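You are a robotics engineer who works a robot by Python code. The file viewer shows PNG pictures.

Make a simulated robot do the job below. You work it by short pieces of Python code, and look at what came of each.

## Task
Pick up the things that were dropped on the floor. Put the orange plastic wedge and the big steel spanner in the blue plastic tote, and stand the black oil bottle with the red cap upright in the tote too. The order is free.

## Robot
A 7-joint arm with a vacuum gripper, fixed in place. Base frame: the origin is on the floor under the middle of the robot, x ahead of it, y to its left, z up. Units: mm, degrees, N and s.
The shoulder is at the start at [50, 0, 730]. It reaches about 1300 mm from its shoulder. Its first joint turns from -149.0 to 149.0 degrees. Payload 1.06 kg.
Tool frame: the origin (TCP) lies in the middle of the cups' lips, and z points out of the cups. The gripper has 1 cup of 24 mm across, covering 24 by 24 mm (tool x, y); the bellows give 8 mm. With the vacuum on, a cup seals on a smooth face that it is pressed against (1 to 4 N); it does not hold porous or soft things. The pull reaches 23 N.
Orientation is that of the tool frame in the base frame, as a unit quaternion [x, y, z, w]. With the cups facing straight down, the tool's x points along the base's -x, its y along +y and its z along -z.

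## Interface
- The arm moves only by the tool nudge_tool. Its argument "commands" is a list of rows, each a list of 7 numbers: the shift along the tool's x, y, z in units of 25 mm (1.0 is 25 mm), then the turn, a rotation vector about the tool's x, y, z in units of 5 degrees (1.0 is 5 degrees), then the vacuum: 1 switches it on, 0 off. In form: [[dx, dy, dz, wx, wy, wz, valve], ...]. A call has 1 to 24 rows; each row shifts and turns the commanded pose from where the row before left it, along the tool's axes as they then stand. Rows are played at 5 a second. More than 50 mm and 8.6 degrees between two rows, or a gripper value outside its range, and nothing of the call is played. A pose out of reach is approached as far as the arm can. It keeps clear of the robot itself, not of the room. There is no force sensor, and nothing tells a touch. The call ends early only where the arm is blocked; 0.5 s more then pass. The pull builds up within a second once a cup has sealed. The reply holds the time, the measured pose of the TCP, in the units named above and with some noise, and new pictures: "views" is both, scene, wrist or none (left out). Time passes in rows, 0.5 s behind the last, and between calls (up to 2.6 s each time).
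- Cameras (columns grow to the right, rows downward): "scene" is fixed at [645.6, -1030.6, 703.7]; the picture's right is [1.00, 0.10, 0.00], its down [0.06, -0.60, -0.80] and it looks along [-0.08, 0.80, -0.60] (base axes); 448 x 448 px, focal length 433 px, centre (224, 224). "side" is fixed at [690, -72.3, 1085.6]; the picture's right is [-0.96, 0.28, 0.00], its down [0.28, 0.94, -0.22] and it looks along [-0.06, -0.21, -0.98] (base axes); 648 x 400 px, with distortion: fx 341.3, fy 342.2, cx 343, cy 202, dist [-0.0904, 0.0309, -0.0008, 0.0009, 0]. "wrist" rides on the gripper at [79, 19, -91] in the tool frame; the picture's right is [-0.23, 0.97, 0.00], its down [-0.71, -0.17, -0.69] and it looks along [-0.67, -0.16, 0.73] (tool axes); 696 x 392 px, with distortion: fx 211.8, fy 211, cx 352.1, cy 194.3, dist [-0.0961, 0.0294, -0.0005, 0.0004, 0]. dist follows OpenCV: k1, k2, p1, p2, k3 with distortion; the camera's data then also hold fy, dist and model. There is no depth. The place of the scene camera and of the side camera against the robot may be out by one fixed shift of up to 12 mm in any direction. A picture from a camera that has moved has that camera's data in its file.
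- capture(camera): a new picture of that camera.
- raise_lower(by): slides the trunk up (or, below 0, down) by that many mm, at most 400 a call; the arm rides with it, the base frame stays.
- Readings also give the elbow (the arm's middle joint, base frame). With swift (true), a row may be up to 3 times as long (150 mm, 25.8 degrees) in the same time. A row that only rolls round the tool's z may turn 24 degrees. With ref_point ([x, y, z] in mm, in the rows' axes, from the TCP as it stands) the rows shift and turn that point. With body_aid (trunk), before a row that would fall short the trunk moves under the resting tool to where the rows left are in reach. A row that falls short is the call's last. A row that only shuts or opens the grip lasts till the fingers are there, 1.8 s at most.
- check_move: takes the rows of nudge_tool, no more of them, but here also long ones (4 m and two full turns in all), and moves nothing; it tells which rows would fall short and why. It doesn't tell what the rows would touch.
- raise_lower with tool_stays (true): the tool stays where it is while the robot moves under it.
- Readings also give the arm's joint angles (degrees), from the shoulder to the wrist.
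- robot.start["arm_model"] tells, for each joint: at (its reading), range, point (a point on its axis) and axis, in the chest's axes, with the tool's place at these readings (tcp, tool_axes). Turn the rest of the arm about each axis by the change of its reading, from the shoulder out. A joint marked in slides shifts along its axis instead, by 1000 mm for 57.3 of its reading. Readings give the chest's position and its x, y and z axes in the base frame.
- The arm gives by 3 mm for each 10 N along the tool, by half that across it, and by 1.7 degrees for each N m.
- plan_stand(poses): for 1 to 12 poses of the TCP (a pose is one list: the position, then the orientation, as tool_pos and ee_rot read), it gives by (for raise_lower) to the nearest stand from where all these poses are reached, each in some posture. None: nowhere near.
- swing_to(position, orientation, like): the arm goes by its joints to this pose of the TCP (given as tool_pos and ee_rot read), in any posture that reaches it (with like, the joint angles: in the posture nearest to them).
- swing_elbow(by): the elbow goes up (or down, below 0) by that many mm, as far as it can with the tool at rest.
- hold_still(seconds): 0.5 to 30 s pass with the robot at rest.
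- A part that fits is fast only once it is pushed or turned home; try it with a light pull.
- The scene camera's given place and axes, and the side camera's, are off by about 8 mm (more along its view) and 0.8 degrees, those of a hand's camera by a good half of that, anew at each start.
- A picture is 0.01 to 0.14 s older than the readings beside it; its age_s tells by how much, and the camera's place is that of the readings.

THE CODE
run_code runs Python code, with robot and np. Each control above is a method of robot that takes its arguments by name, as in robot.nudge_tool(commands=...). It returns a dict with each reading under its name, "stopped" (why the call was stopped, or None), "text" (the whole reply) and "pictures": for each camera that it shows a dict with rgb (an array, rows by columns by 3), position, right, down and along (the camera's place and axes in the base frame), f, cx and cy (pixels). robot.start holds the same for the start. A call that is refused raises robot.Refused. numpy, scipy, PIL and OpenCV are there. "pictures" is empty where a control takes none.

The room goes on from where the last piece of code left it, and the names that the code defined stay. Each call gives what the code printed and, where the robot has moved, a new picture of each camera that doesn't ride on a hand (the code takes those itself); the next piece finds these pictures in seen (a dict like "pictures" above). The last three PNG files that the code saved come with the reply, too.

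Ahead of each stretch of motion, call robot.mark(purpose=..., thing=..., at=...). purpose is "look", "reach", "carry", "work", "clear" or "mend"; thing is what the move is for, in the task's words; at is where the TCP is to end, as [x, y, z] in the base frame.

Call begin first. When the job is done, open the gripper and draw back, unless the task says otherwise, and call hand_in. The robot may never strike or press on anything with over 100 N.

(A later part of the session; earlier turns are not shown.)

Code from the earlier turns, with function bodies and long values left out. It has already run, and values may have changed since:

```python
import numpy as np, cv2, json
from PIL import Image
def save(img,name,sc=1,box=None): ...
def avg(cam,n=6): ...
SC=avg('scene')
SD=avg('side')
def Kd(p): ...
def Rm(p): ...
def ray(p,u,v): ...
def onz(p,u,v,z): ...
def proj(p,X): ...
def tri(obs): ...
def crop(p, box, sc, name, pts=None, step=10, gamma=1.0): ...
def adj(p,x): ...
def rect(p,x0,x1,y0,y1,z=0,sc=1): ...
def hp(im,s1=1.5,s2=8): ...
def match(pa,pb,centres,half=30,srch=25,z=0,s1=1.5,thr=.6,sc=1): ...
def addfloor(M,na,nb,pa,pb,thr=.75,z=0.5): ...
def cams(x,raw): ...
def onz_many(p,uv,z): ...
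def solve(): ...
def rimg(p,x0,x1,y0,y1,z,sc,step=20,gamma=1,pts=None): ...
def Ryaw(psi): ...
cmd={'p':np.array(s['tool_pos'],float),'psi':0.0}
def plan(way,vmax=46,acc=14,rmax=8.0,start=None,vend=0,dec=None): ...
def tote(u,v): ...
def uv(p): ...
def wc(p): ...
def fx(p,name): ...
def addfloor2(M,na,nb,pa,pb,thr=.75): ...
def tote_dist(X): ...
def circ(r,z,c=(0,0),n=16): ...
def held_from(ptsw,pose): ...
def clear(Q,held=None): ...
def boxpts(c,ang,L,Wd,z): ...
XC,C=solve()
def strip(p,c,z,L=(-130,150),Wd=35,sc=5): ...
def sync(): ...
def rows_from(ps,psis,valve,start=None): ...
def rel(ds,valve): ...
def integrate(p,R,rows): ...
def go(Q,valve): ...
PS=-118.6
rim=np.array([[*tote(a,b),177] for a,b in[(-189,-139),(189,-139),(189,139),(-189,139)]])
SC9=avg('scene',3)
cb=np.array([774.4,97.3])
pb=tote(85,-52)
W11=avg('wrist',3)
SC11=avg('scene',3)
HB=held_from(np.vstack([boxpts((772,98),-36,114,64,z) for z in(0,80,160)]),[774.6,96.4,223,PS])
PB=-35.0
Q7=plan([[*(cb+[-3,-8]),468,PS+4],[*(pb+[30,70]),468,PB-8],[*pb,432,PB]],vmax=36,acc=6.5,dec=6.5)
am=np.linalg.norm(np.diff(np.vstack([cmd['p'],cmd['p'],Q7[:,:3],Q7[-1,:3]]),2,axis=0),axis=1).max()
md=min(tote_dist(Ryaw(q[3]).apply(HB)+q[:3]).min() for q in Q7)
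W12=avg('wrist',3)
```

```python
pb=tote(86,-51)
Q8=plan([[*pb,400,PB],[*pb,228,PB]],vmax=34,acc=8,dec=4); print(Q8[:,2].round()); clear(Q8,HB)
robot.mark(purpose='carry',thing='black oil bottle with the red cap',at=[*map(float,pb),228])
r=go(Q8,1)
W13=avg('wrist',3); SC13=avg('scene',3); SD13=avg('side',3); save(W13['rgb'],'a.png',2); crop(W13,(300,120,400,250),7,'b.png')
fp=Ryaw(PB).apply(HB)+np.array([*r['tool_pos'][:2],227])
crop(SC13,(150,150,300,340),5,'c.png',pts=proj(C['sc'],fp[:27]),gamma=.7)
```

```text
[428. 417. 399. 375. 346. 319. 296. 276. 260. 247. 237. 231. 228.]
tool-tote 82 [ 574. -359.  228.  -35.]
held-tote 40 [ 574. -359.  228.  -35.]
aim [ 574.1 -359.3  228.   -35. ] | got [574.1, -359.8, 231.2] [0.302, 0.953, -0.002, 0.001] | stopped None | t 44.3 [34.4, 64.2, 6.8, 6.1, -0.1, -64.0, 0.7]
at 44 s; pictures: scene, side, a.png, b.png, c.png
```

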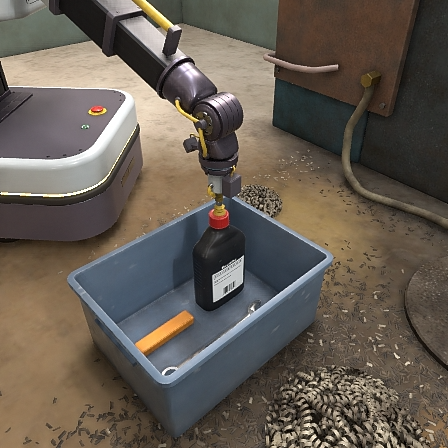

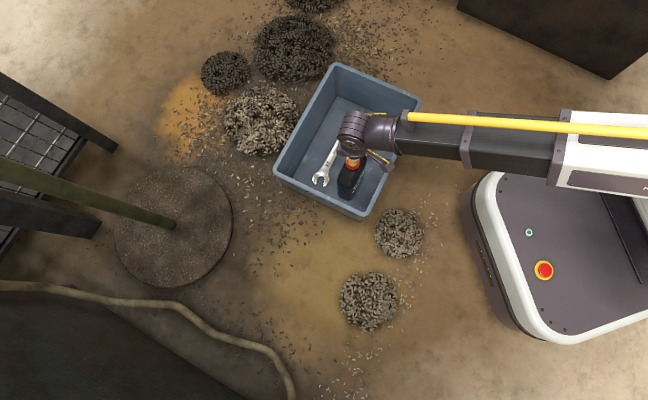

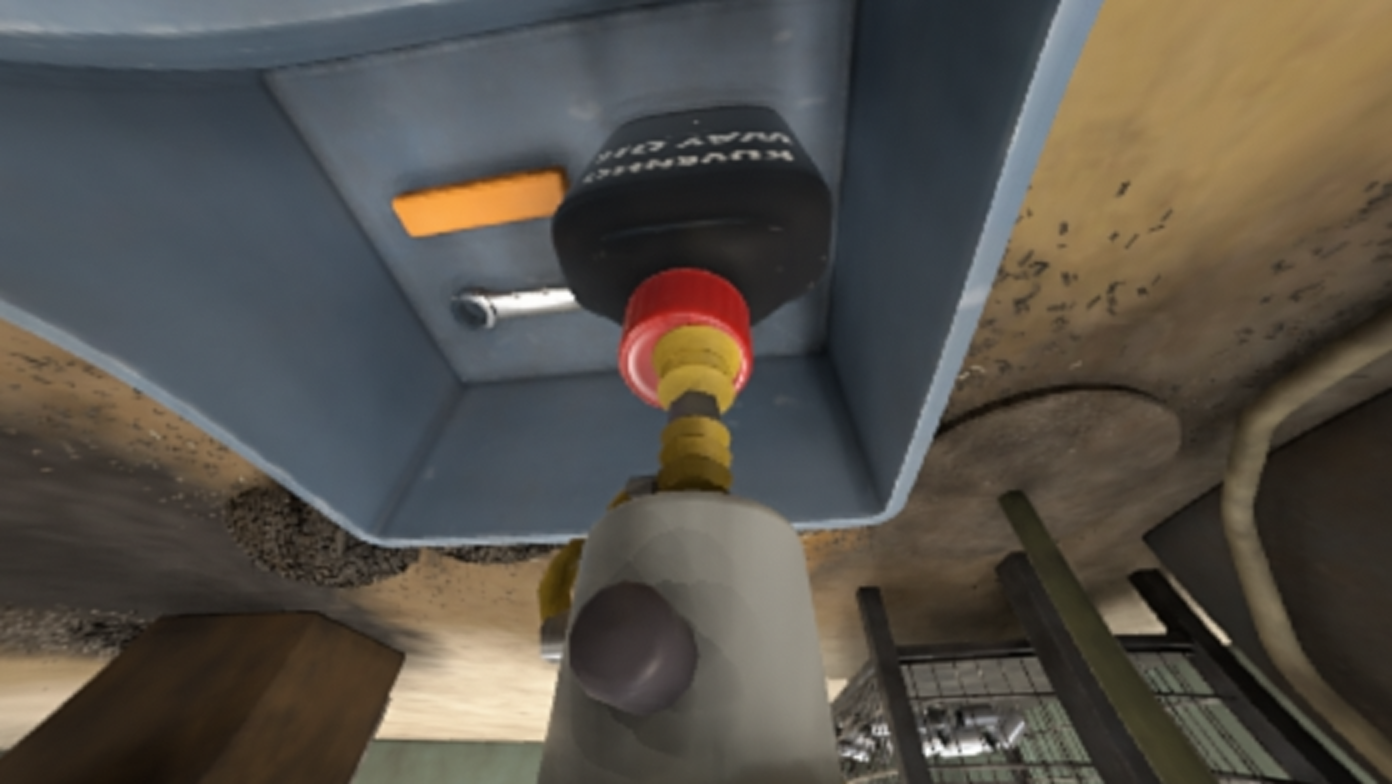

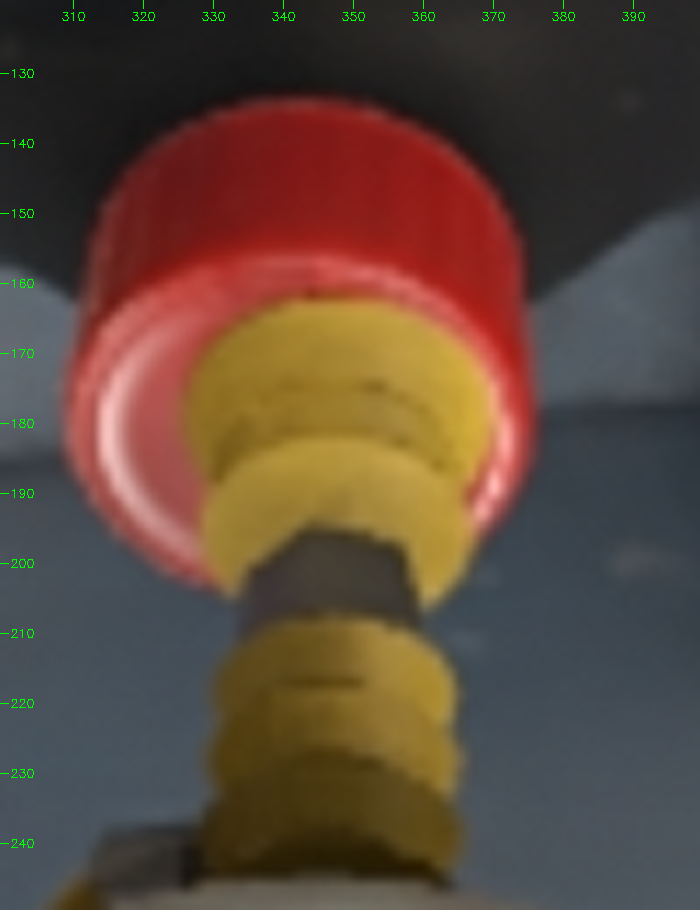

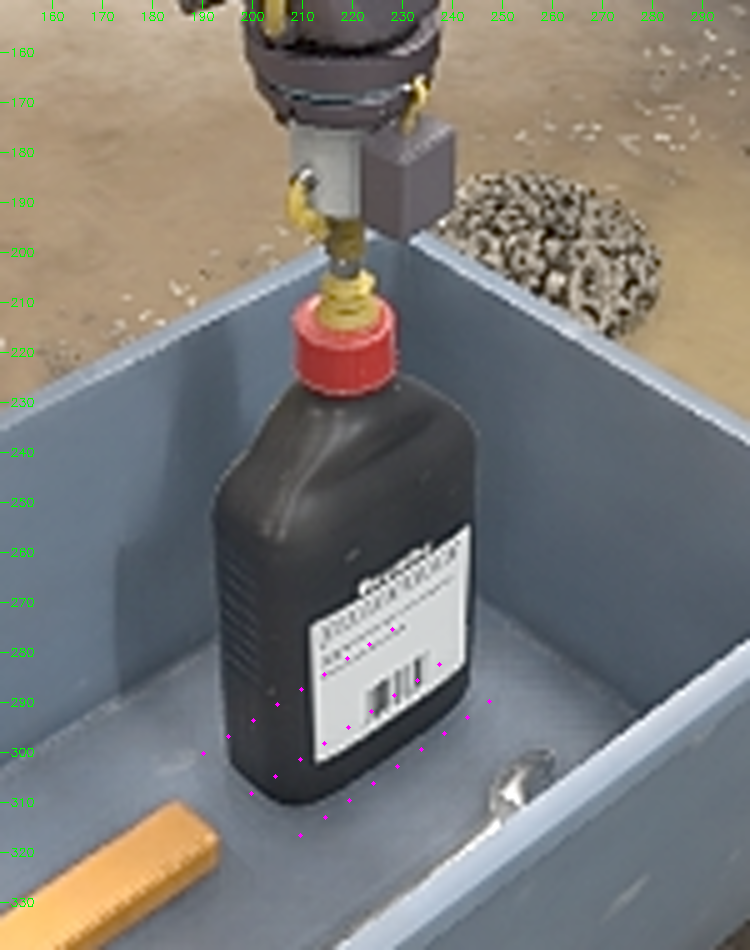

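```python
robot.mark(purpose='clear',thing='black oil bottle with the red cap',at=[*map(float,pb),370])
Q9=np.vstack([[[*pb,228,PB]]*3,[[*pb,230,PB],[*pb,235,PB]],plan([[*pb,370,PB]],vmax=36,acc=12,start={'p':np.array([*pb,235.]),'psi':PB})])
print(Q9[:,2].round())
r=go(Q9,0)
W14=avg('wrist',3); SC14=avg('scene',4); SD14=avg('side',4); save(W14['rgb'],'a.png',2)
crop(SC14,(50,130,350,448),3,'b.png',step=20,pts=proj(C['sc'],rim),gamma=.8)
d1=np.abs(SC14['rgb'].astype(int)-SC['rgb']).max(2); d2=np.abs(SD14['rgb'].astype(int)-SD['rgb']).max(2)
Image.fromarray(np.hstack([np.clip(d1*4,0,255)[:400],np.clip(d2*4,0,255)]).astype(np.uint8)).save('c.png')
```

```text
[228. 228. 228. 230. 235. 241. 258. 286. 319. 347. 364. 370.]
aim [ 574.1 -359.3  370.   -35. ] | got [574.3, -358.4, 370.8] [0.301, 0.954, -0.001, 0.002] | stopped None | t 47.3 [34.4, 75.2, 5.4, 4.7, -0.1, -75.0, 0.7]
at 47 s; pictures: scene, side, a.png, b.png, c.png
```

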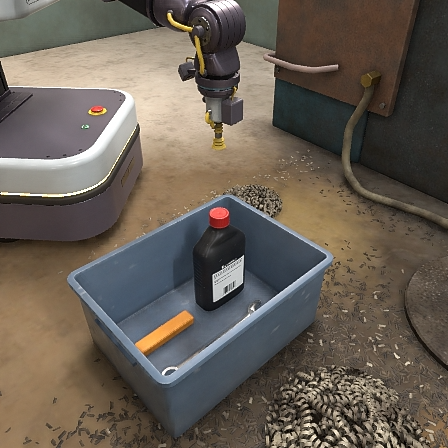

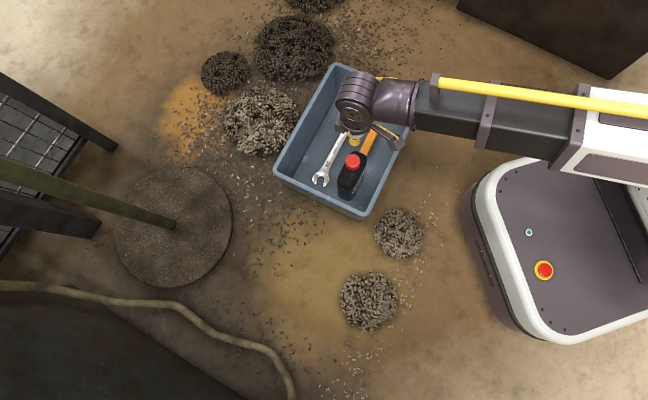

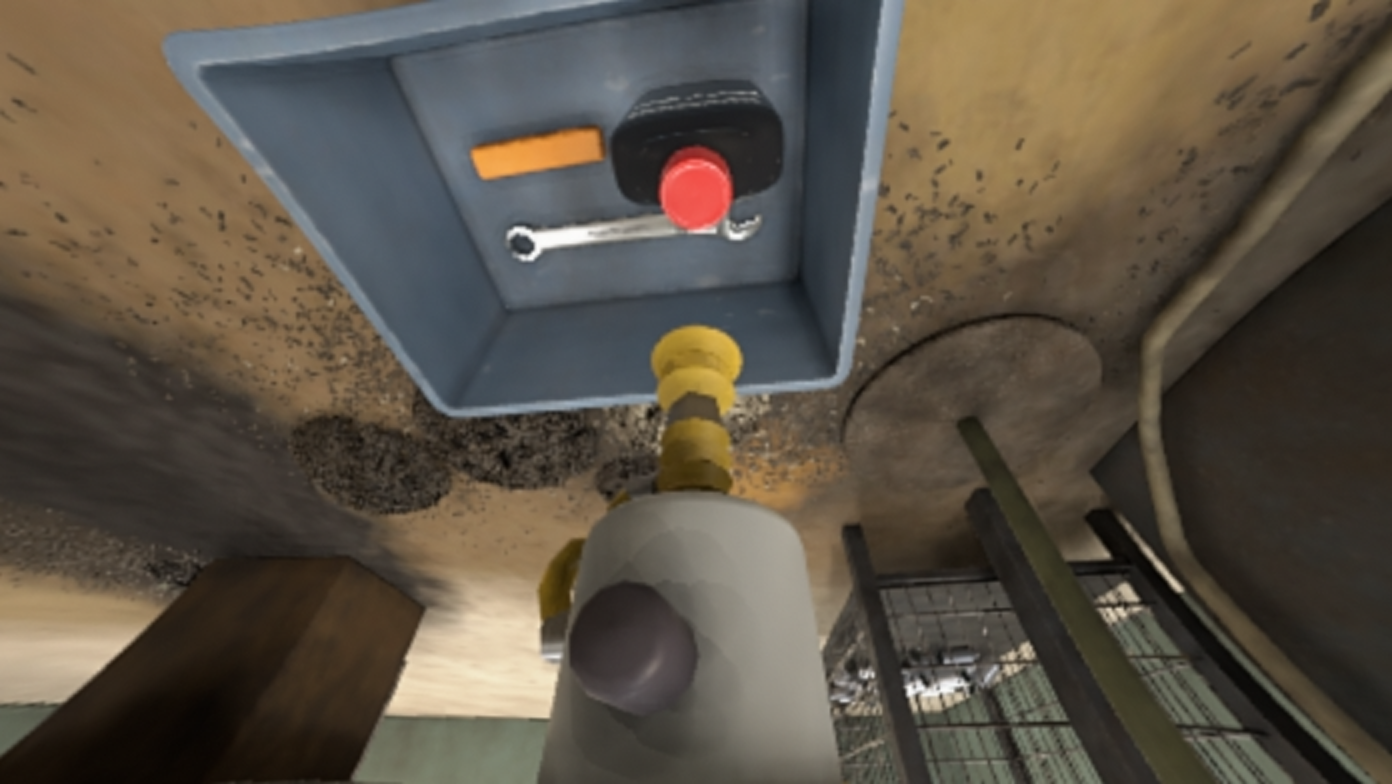

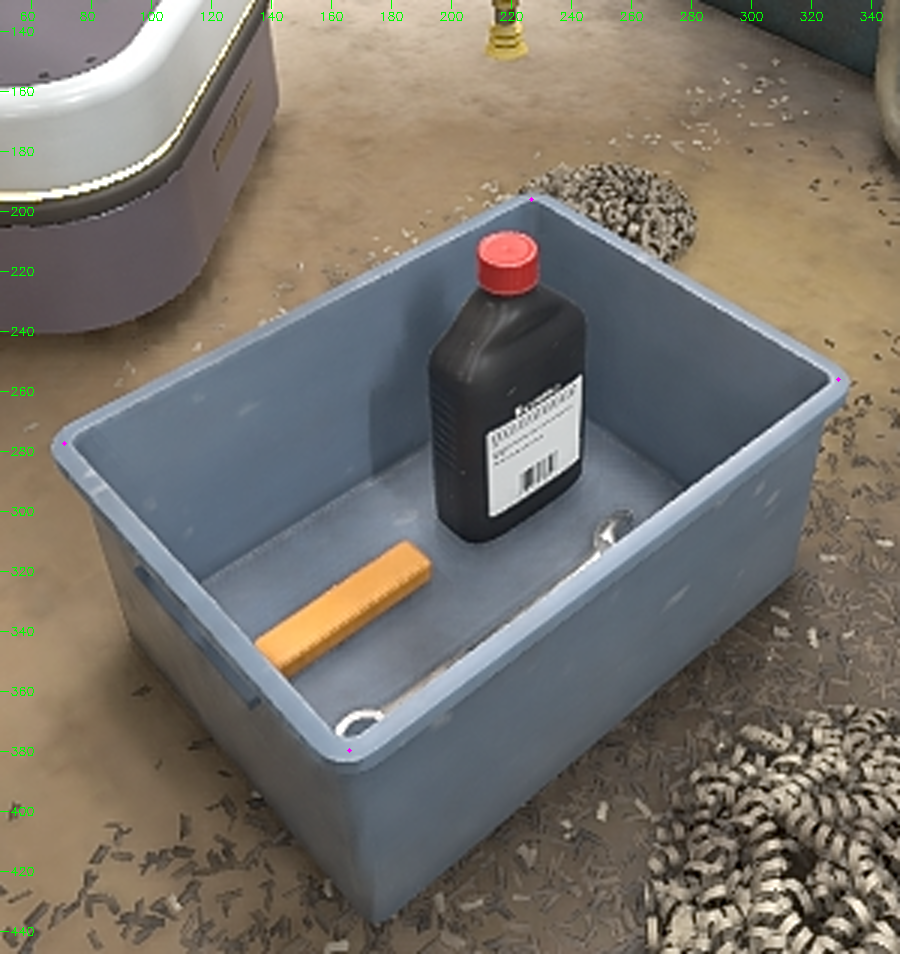

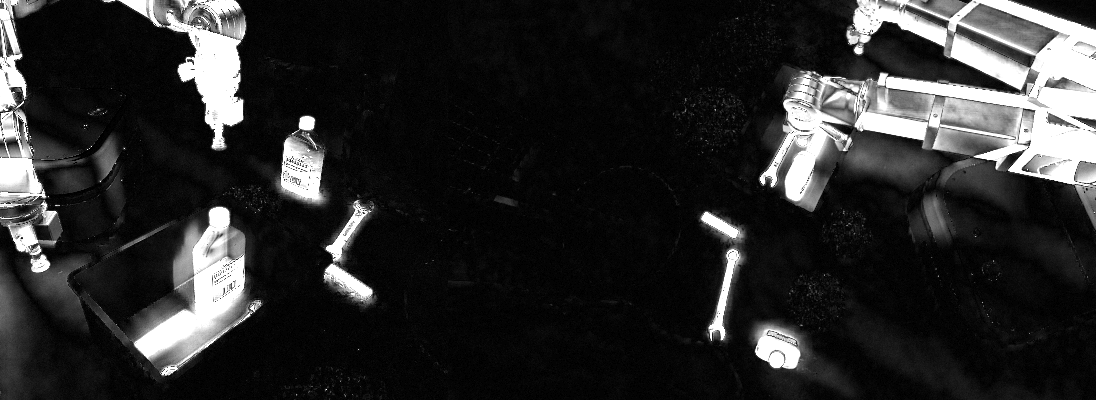

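Request:
hand_in()

```text
Handed in.
```

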